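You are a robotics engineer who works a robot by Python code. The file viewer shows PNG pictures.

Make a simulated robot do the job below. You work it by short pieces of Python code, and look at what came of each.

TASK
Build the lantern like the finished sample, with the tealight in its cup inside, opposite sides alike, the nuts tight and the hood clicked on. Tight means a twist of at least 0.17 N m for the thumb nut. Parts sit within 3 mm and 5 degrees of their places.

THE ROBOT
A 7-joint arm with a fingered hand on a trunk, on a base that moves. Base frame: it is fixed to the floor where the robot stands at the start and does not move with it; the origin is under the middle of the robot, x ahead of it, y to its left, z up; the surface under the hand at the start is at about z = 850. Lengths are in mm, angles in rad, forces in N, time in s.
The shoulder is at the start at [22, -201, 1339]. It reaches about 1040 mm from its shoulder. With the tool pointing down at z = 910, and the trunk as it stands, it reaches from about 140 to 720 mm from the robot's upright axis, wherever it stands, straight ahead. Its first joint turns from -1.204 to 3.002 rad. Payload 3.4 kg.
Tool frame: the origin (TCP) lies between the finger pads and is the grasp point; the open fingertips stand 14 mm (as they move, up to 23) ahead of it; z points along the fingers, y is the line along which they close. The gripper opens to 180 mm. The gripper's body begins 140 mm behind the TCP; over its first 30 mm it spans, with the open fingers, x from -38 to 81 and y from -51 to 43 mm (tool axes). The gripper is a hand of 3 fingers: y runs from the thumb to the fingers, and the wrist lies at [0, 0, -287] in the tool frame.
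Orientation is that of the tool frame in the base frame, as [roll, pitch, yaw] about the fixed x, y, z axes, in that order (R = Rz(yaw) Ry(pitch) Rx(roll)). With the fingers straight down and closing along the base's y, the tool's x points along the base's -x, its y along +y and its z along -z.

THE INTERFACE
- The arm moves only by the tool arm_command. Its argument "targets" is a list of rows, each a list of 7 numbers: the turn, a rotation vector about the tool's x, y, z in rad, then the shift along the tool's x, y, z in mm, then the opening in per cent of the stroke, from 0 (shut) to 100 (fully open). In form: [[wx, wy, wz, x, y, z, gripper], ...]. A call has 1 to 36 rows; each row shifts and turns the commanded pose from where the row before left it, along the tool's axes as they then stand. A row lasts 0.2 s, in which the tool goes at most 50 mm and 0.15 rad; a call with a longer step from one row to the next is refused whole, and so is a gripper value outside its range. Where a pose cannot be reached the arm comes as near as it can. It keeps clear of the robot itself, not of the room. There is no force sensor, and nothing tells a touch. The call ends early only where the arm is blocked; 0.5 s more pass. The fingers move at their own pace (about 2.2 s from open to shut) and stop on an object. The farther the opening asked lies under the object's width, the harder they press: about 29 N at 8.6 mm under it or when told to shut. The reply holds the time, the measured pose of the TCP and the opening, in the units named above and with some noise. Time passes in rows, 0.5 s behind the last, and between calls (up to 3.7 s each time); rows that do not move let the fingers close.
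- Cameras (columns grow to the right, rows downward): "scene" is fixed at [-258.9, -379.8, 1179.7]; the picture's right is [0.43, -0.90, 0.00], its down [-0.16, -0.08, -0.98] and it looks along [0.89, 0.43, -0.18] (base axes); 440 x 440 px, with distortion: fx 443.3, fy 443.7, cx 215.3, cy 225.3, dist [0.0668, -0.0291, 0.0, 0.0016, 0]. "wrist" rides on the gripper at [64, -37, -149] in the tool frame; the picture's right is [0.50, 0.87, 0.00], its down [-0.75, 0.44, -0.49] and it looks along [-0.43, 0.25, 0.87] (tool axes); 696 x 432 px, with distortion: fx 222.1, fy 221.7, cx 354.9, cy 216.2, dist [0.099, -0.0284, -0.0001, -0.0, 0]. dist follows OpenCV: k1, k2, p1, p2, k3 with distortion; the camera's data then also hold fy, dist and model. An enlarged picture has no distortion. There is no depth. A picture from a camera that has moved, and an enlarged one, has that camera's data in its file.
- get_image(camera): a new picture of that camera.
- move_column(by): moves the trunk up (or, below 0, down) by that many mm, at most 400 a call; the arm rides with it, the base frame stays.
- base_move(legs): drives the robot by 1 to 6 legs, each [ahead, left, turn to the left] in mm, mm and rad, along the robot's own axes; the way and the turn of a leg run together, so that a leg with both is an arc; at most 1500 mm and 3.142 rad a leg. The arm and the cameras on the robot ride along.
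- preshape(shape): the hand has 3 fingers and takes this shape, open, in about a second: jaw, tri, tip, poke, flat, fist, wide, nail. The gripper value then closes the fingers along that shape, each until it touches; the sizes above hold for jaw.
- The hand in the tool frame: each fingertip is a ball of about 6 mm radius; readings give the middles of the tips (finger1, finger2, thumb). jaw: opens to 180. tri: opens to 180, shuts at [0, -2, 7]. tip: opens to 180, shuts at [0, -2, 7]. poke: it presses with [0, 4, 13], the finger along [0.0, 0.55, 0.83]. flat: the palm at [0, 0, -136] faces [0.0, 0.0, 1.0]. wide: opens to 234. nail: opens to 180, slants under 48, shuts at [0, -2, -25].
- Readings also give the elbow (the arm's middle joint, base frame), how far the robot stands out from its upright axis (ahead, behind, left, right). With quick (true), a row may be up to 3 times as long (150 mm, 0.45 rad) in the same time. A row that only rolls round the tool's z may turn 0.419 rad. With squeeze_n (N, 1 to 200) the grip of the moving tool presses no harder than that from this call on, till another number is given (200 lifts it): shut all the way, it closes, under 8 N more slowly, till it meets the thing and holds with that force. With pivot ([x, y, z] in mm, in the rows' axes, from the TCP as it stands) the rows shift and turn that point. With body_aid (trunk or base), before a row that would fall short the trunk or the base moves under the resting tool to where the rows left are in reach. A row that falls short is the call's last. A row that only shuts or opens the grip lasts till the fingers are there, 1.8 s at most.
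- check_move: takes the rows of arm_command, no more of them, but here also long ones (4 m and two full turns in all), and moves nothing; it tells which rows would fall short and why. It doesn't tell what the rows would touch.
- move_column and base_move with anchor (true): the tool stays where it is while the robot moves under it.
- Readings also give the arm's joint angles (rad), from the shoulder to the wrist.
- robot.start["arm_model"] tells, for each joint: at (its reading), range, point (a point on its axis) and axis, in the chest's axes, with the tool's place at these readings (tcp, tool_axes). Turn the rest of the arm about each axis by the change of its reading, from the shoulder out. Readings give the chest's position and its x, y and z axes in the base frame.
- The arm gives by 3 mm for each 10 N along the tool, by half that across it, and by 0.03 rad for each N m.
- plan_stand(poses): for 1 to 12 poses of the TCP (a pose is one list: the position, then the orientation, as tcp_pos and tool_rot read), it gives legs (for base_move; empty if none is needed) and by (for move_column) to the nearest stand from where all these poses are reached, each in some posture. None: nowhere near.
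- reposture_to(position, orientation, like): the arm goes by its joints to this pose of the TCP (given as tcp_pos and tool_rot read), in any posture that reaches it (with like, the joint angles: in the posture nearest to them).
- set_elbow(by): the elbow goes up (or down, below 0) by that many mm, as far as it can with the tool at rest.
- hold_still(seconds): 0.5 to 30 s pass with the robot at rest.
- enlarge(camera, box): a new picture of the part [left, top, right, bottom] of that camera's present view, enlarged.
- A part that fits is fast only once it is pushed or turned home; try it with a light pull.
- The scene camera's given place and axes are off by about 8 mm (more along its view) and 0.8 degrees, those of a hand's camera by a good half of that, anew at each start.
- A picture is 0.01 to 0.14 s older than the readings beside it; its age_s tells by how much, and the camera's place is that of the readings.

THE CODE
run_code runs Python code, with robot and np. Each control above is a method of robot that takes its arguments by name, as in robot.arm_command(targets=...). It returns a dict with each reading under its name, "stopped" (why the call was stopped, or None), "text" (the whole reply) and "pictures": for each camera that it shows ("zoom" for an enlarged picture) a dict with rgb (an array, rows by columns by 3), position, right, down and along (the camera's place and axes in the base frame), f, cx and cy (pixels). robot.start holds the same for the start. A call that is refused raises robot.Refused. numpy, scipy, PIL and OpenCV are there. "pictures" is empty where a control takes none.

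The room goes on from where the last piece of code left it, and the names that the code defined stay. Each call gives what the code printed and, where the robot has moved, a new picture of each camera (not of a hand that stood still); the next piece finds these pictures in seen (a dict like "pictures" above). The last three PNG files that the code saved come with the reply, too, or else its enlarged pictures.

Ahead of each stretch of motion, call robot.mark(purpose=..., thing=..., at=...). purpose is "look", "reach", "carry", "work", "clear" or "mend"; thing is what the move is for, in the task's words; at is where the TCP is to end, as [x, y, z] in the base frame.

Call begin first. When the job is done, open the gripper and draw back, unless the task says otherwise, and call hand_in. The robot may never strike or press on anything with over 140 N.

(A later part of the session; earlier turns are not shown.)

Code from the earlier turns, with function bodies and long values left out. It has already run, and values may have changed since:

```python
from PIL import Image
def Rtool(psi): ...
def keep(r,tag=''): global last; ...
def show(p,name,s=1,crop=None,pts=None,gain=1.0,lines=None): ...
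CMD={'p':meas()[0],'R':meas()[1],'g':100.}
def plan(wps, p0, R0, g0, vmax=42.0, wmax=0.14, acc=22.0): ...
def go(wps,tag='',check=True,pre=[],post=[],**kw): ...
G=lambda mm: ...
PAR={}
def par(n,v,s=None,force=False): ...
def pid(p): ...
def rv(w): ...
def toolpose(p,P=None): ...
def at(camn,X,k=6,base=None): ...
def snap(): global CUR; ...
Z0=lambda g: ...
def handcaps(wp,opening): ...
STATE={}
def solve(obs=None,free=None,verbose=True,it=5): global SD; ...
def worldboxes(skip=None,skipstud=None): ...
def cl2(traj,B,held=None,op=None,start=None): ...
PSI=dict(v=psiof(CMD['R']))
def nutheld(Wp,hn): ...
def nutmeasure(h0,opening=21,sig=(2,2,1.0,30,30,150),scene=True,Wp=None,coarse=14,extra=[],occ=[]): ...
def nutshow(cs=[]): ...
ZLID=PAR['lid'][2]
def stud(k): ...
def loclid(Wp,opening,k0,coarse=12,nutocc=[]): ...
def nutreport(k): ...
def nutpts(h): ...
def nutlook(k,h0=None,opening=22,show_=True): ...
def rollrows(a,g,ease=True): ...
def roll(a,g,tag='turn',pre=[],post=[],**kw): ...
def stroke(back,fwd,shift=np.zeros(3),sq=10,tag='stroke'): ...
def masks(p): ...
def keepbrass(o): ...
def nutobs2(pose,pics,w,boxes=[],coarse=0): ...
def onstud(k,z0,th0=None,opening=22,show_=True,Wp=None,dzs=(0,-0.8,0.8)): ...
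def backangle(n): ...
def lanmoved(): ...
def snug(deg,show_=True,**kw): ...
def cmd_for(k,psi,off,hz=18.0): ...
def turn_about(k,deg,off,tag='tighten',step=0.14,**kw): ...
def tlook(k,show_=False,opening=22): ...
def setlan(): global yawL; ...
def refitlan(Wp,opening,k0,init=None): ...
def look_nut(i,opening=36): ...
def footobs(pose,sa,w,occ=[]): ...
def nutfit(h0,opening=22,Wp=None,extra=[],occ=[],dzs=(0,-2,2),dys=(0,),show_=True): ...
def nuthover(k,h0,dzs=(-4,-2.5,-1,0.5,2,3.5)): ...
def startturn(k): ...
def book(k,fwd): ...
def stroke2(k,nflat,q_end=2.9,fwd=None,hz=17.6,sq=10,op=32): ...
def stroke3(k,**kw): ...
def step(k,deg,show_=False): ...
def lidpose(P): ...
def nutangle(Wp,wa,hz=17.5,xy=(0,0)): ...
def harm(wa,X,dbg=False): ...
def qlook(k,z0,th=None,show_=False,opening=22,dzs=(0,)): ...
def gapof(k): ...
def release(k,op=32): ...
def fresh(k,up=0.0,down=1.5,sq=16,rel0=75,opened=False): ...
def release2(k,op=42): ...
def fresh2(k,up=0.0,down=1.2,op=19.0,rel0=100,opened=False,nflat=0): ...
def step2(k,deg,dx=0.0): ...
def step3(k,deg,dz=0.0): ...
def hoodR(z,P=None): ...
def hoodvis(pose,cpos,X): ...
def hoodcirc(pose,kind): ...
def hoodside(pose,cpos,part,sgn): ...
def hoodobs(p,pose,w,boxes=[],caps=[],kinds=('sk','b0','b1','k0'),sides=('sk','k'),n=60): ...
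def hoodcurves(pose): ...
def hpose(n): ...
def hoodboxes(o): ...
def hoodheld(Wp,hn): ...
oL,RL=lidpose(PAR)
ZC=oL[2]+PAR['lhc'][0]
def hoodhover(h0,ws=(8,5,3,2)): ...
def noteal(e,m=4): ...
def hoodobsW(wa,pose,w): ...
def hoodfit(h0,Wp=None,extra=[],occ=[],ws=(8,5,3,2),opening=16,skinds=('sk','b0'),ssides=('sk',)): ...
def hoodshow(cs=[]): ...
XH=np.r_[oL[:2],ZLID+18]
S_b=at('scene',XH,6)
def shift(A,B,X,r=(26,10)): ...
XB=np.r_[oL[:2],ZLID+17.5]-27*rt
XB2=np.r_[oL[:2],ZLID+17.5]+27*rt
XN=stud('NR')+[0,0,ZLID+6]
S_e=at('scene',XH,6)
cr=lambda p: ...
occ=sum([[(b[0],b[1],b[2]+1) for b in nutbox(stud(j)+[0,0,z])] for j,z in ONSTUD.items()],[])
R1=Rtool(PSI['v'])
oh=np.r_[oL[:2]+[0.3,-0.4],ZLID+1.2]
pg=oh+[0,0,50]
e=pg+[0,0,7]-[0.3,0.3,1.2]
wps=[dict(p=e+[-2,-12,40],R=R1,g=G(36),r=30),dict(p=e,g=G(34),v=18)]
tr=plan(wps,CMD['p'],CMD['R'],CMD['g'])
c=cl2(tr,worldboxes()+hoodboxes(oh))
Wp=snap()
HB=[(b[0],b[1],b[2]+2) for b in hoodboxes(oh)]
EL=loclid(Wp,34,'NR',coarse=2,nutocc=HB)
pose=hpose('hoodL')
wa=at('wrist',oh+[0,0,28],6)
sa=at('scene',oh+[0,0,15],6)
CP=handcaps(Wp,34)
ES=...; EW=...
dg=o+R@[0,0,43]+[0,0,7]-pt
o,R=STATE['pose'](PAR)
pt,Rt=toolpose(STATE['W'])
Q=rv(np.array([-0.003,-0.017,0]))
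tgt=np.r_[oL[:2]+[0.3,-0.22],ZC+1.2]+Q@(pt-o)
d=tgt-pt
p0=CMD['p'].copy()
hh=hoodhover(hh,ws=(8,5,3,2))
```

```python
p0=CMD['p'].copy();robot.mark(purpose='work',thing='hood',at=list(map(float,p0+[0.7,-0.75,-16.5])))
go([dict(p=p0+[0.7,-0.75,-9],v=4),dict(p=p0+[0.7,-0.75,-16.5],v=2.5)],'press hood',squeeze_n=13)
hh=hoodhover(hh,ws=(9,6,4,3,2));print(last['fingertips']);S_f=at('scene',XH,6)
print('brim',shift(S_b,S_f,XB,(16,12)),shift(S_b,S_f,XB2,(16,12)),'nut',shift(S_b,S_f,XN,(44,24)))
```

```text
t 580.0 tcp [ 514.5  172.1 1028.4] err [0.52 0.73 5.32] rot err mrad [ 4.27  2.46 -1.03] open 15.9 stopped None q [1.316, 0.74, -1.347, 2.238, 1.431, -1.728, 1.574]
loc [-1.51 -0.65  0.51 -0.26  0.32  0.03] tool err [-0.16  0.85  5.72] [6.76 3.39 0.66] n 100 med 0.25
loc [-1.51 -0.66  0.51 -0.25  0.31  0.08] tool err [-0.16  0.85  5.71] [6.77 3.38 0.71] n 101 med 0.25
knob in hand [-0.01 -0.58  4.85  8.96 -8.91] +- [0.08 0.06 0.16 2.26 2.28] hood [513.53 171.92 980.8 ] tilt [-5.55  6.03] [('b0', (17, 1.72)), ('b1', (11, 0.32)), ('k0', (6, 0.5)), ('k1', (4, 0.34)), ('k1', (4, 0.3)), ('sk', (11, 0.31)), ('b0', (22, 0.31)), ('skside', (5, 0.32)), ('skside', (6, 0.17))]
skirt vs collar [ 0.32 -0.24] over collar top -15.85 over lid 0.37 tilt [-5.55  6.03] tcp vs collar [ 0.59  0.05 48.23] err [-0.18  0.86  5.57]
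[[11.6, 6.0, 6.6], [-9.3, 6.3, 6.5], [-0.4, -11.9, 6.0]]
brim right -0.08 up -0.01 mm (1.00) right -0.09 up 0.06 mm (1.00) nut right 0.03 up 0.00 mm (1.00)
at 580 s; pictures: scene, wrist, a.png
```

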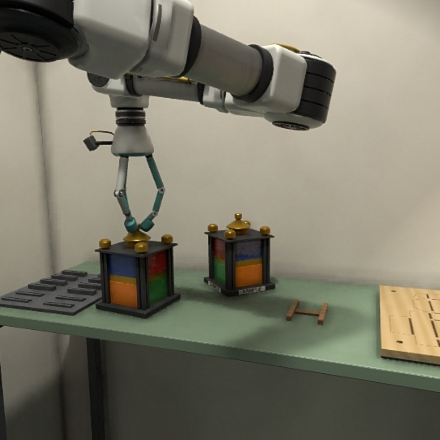

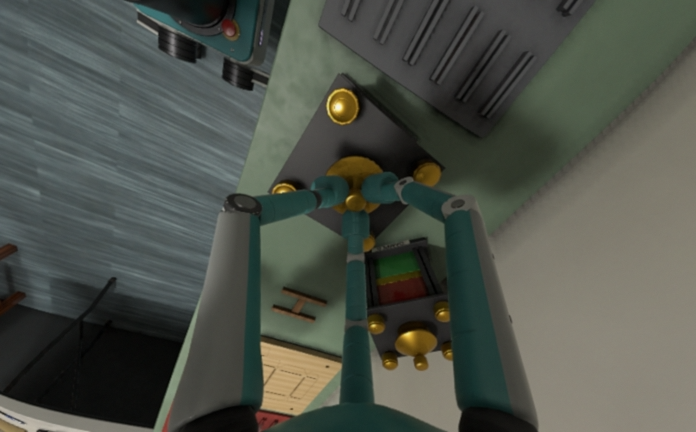

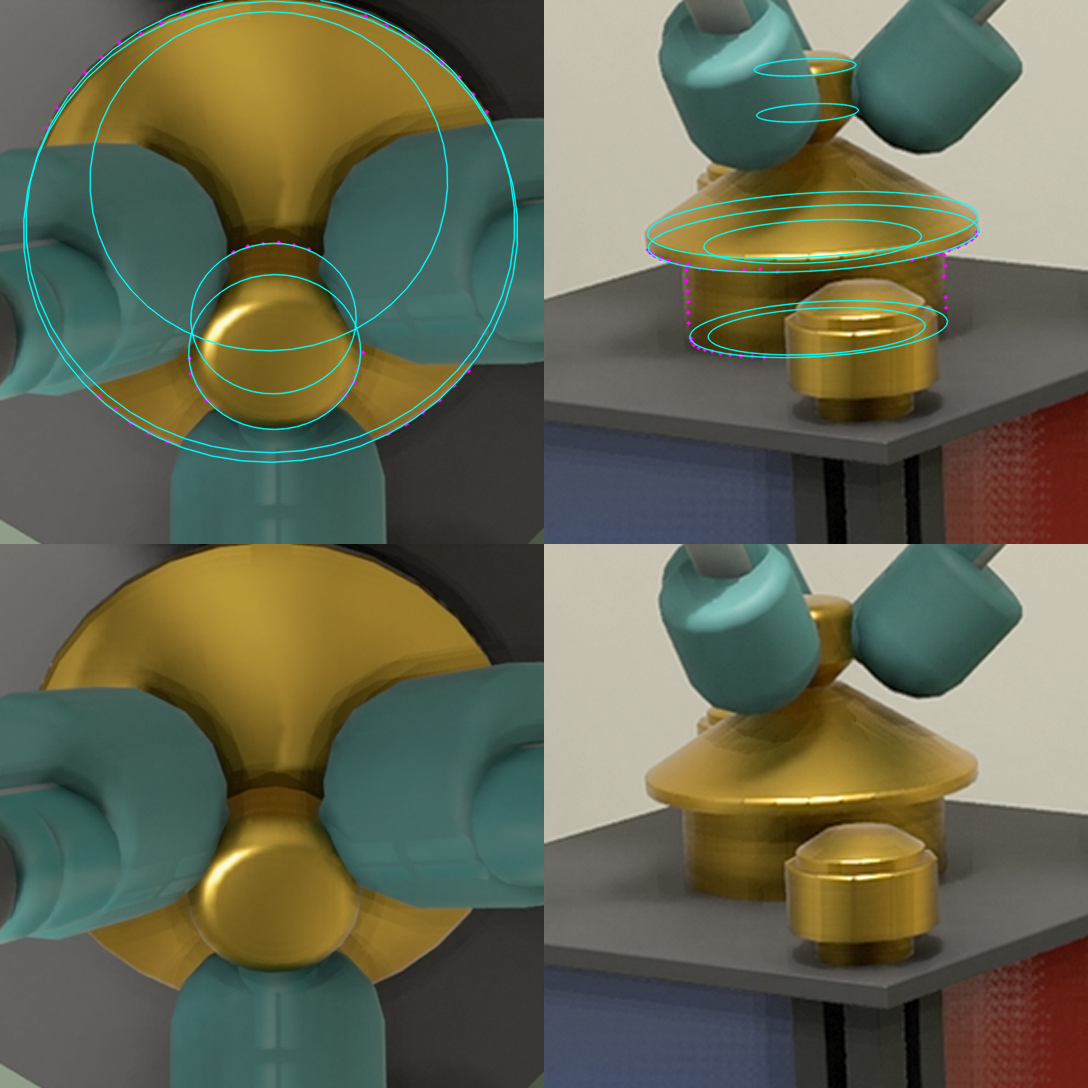

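```python
go([dict(p=CMD['p']+[0,0,6.7],v=2.5)],'pull hood')
hh=hoodhover(hh,ws=(6,4,3,2));print(last['fingertips']);S_g=at('scene',XH,6)
print('brim',shift(S_b,S_g,XB,(16,12)),shift(S_b,S_g,XB2,(16,12)),'nut',shift(S_b,S_g,XN,(44,24)))
```

```text
t 580.9 tcp [ 513.5  172.6 1030.3] err [-0.48  1.23  0.52] rot err mrad [ 2.93  6.36 -0.04] open 15.4 stopped None q [1.319, 0.742, -1.346, 2.238, 1.44, -1.73, 1.574]
loc [-2.29  1.49  0.74  0.25  0.47  0.23] tool err [-0.09  0.73  0.06] [4.93 6.45 0.58] n 97 med 0.38
loc [-2.29  1.49  0.75  0.24  0.47  0.22] tool err [-0.1   0.73  0.06] [4.92 6.44 0.57] n 98 med 0.38
knob in hand [ 0.18 -0.62  5.97  7.45 -8.49] +- [0.08 0.06 0.17 2.39 2.31] hood [513.5  171.91 980.72] tilt [-3.83  7.2 ] [('b0', (18, 1.24)), ('b1', (10, 0.35)), ('k0', (6, 0.42)), ('k1', (4, 0.91)), ('k1', (4, 0.29)), ('sk', (11, 0.23)), ('b0', (21, 0.3)), ('skside', (6, 0.22)), ('skside', (6, 0.2))]
skirt vs collar [ 0.29 -0.26] over collar top -15.94 over lid 0.29 tilt [-3.83  7.2 ] tcp vs collar [ 0.69 -0.09 49.27] err [-0.08  0.71 -0.09]
[[11.0, 5.8, 7.2], [-10.7, 6.3, 7.4], [0.3, -12.7, 6.2]]
brim right -0.07 up -0.00 mm (1.00) right -0.07 up 0.04 mm (1.00) nut right 0.04 up 0.00 mm (1.00)
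at 581 s; pictures: scene, wrist, a.png
```

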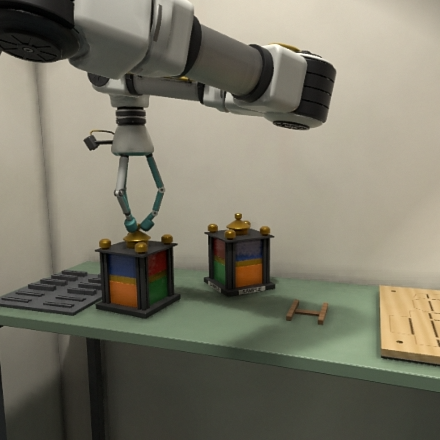

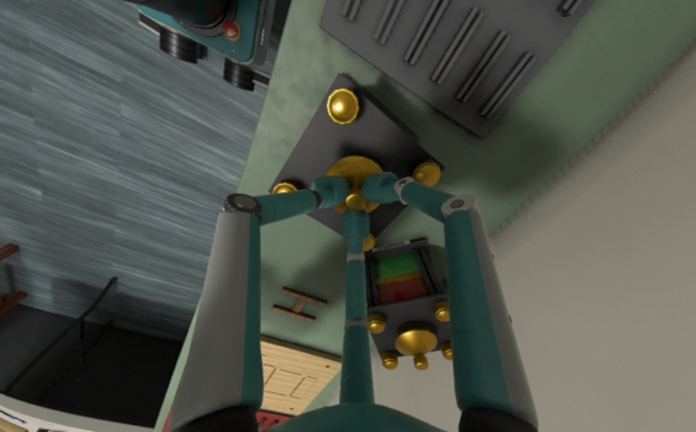

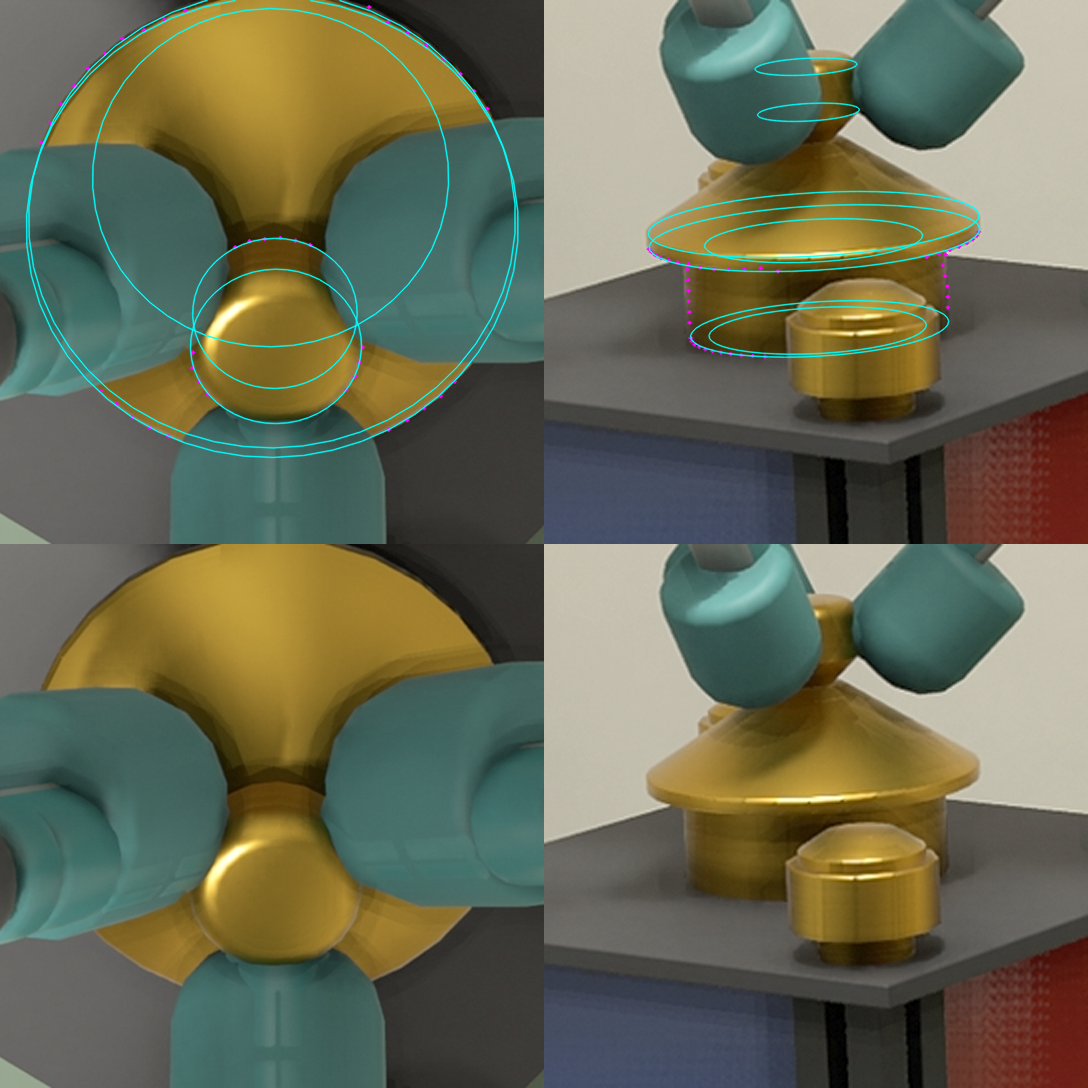

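```python
robot.mark(purpose='clear',thing='hood',at=list(map(float,CMD['p']+[0,0,-2.2])))
go([dict(p=CMD['p']+[0,0,-2.2],v=2.5)],'ease and open',post=[Z0(0),Z0(G(36))]);print(last['fingertips'])
snap();S_h=at('scene',XH,6)
print('brim',shift(S_b,S_h,XB,(16,12)),shift(S_b,S_h,XB2,(16,12)),'nut',shift(S_b,S_h,XN,(44,24)))
Image.fromarray(np.hstack([cr(S_e),cr(S_h)])).save('a.png')
```

```text
t 582.6 tcp [ 513.6  172.1 1030.3] err [-0.38  0.73  2.72] rot err mrad [ 3.11  4.36 -2.04] open 36.5 stopped None q [1.319, 0.742, -1.344, 2.239, 1.438, -1.731, 1.576]
[[21.6, 12.7, 7.1], [-21.5, 11.8, 7.0], [0.1, -23.9, 7.1]]
brim right -0.07 up -0.00 mm (1.00) right -0.15 up 0.10 mm (0.99) nut right 0.03 up -0.00 mm (1.00)
at 583 s; pictures: scene, wrist, a.png
```

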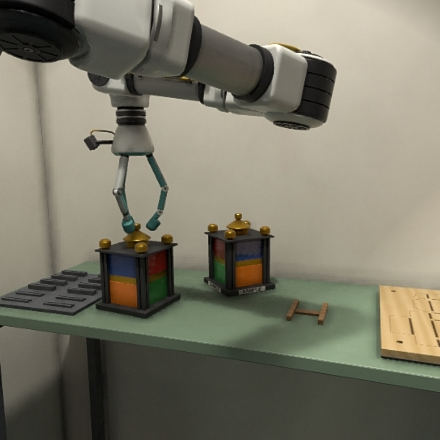

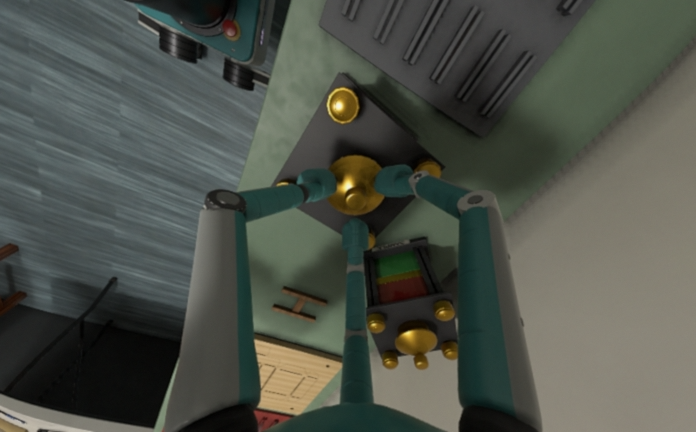

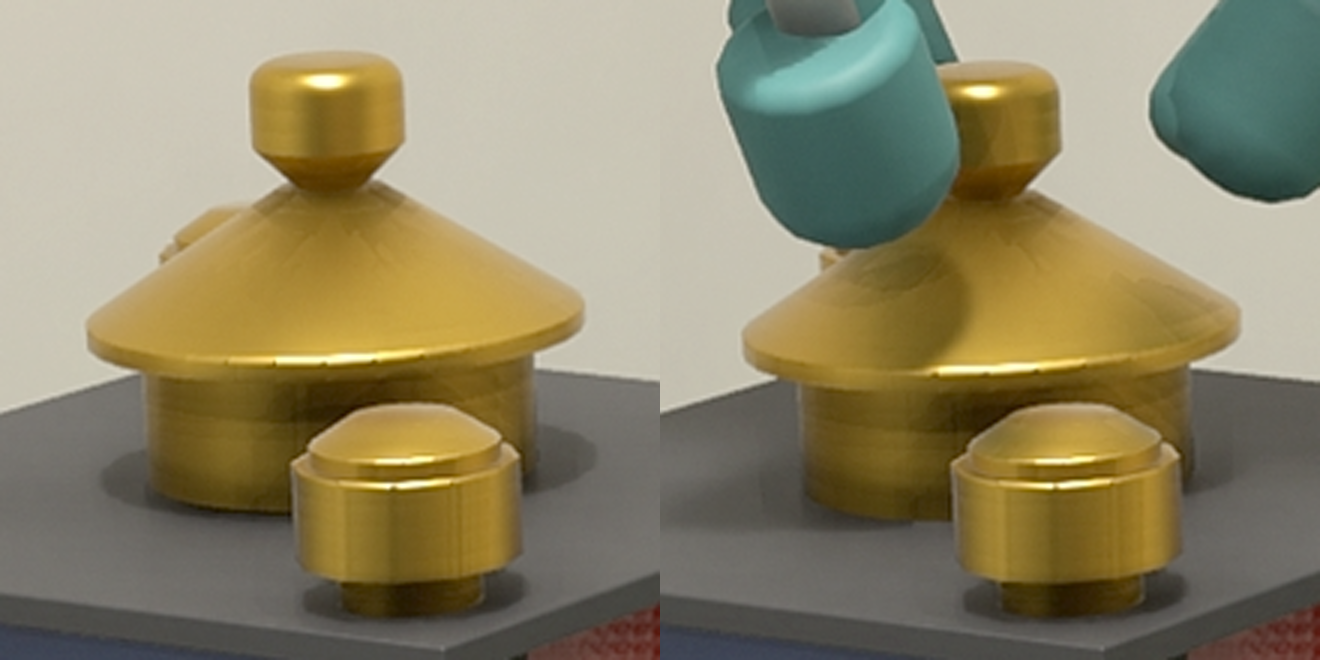

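```python
p0=CMD['p'].copy();e=np.array([490,0,1120.])
robot.mark(purpose='clear',thing='hood',at=list(map(float,e)))
wps=[dict(p=p0+[0,0,55],g=G(44),r=25,v=30),dict(p=e,R=Rtool(PSI['v']),g=G(70))]
tr=plan(wps,CMD['p'],CMD['R'],G(36));c=cl2(tr,worldboxes()+hoodboxes(oL));print(c);assert min(c)>3
go(wps,'draw back')
snap();S_i=at('scene',XH,6)
print('brim',shift(S_b,S_i,XB,(16,12)),shift(S_b,S_i,XB2,(16,12)),'nut',shift(S_b,S_i,XN,(44,24)));lanmoved()
par('hoodL',np.r_[oL[:2],ZLID+0.3,0,0],[0.5,0.5,2,20,20],force=True);pose=hpose('hoodL')
for w in(4,3,2):
    E=hoodobs(S_i,pose,w,occ,[],kinds=('sk','b0','k0'),sides=('sk','k'));solve(E,['hoodL'],False)
print('hood vs lid',PAR['hoodL']-np.r_[oL,0,0],'sample hood over lid',PAR['hoodS'][2]-ZLID)
a=at('scene',np.array([513,172,940.]),4);b=at('scene',np.array([720,27,940.]),5)
Image.fromarray(np.hstack([show(a,None,1.5,gain=1.2),show(b,None,1.5,gain=1.2)])).save('a.png')
Image.fromarray(np.hstack([show(robot.start['pictures']['scene'],None,1.5),show(CUR['scene'],None,1.5)])).save('b.png')
```

```text
[9, 12, 30, 46, 60, 87, 115, 131]
t 584.7 tcp [ 489.8    0.6 1120.9] err [-0.2  0.6  0.9] rot err mrad [ 4.3  -3.23 -0.07] open 69.1 stopped None q [1.477, 1.213, -1.21, 2.412, 1.744, -1.775, 1.319]
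brim right -0.09 up -0.04 mm (1.00) right 0.06 up -0.01 mm (0.97) nut right 0.02 up -0.00 mm (1.00)
lantern moved [-0.13 -0.06 -0.77] [(175, 0.23), (245, 0.22), (173, 0.23)]
hood vs lid [ 0.08 -0.15  0.02 -6.63  7.15] sample hood over lid 0.11721003721311263
at 585 s; pictures: scene, wrist, a.png, b.png
```

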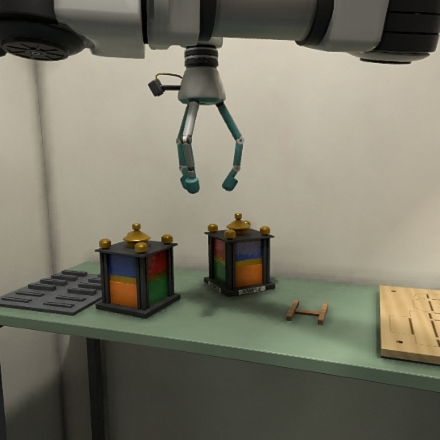

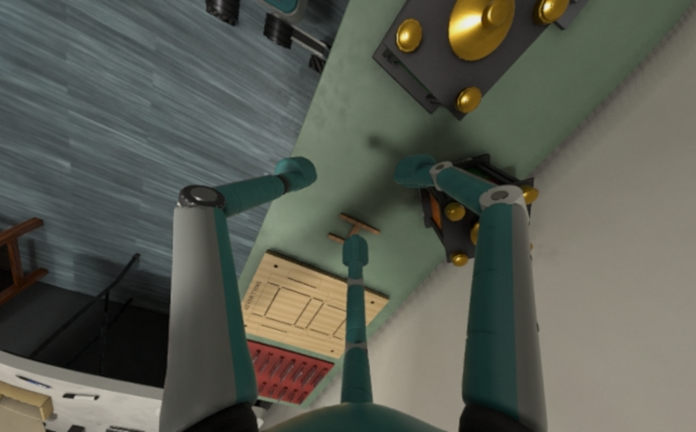

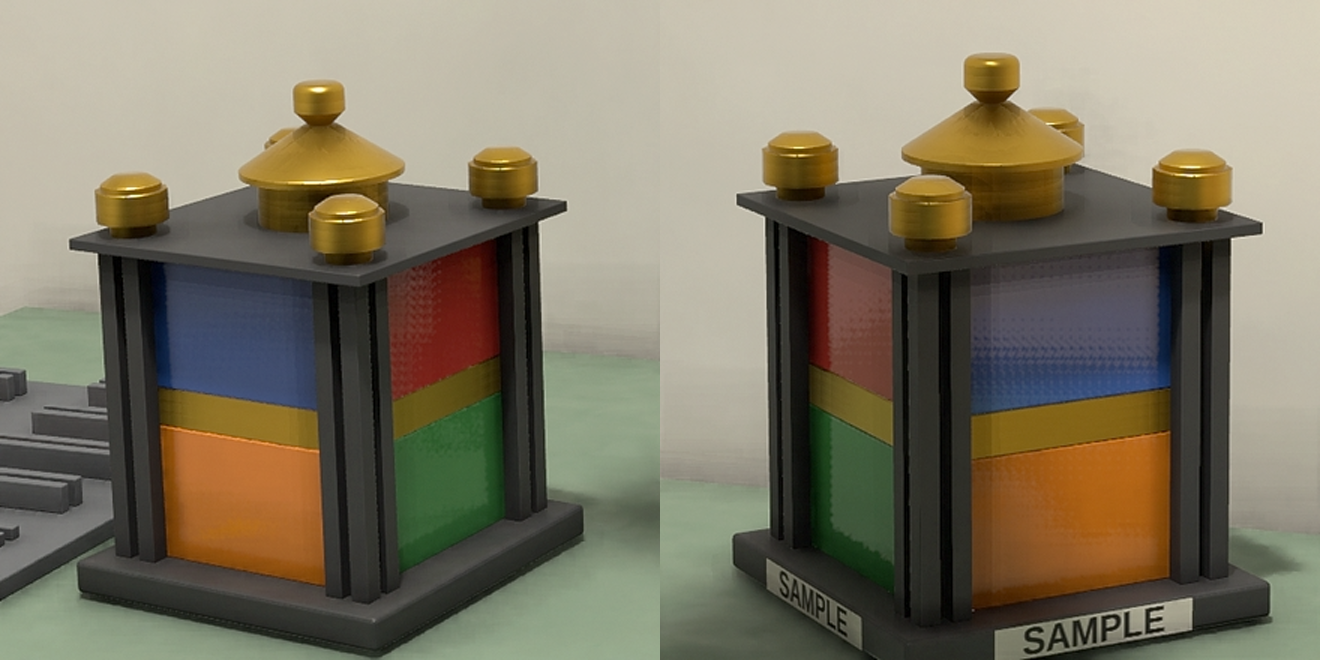

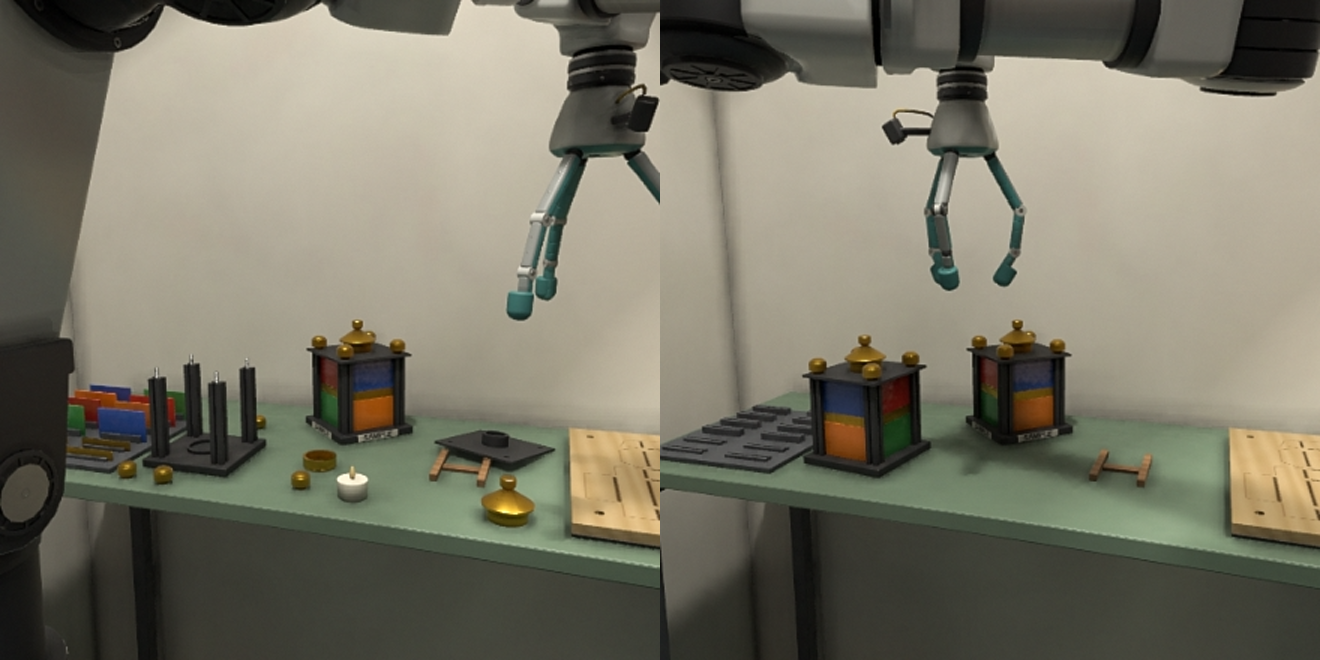

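Request:
hand_in()

```text
Handed in.
```

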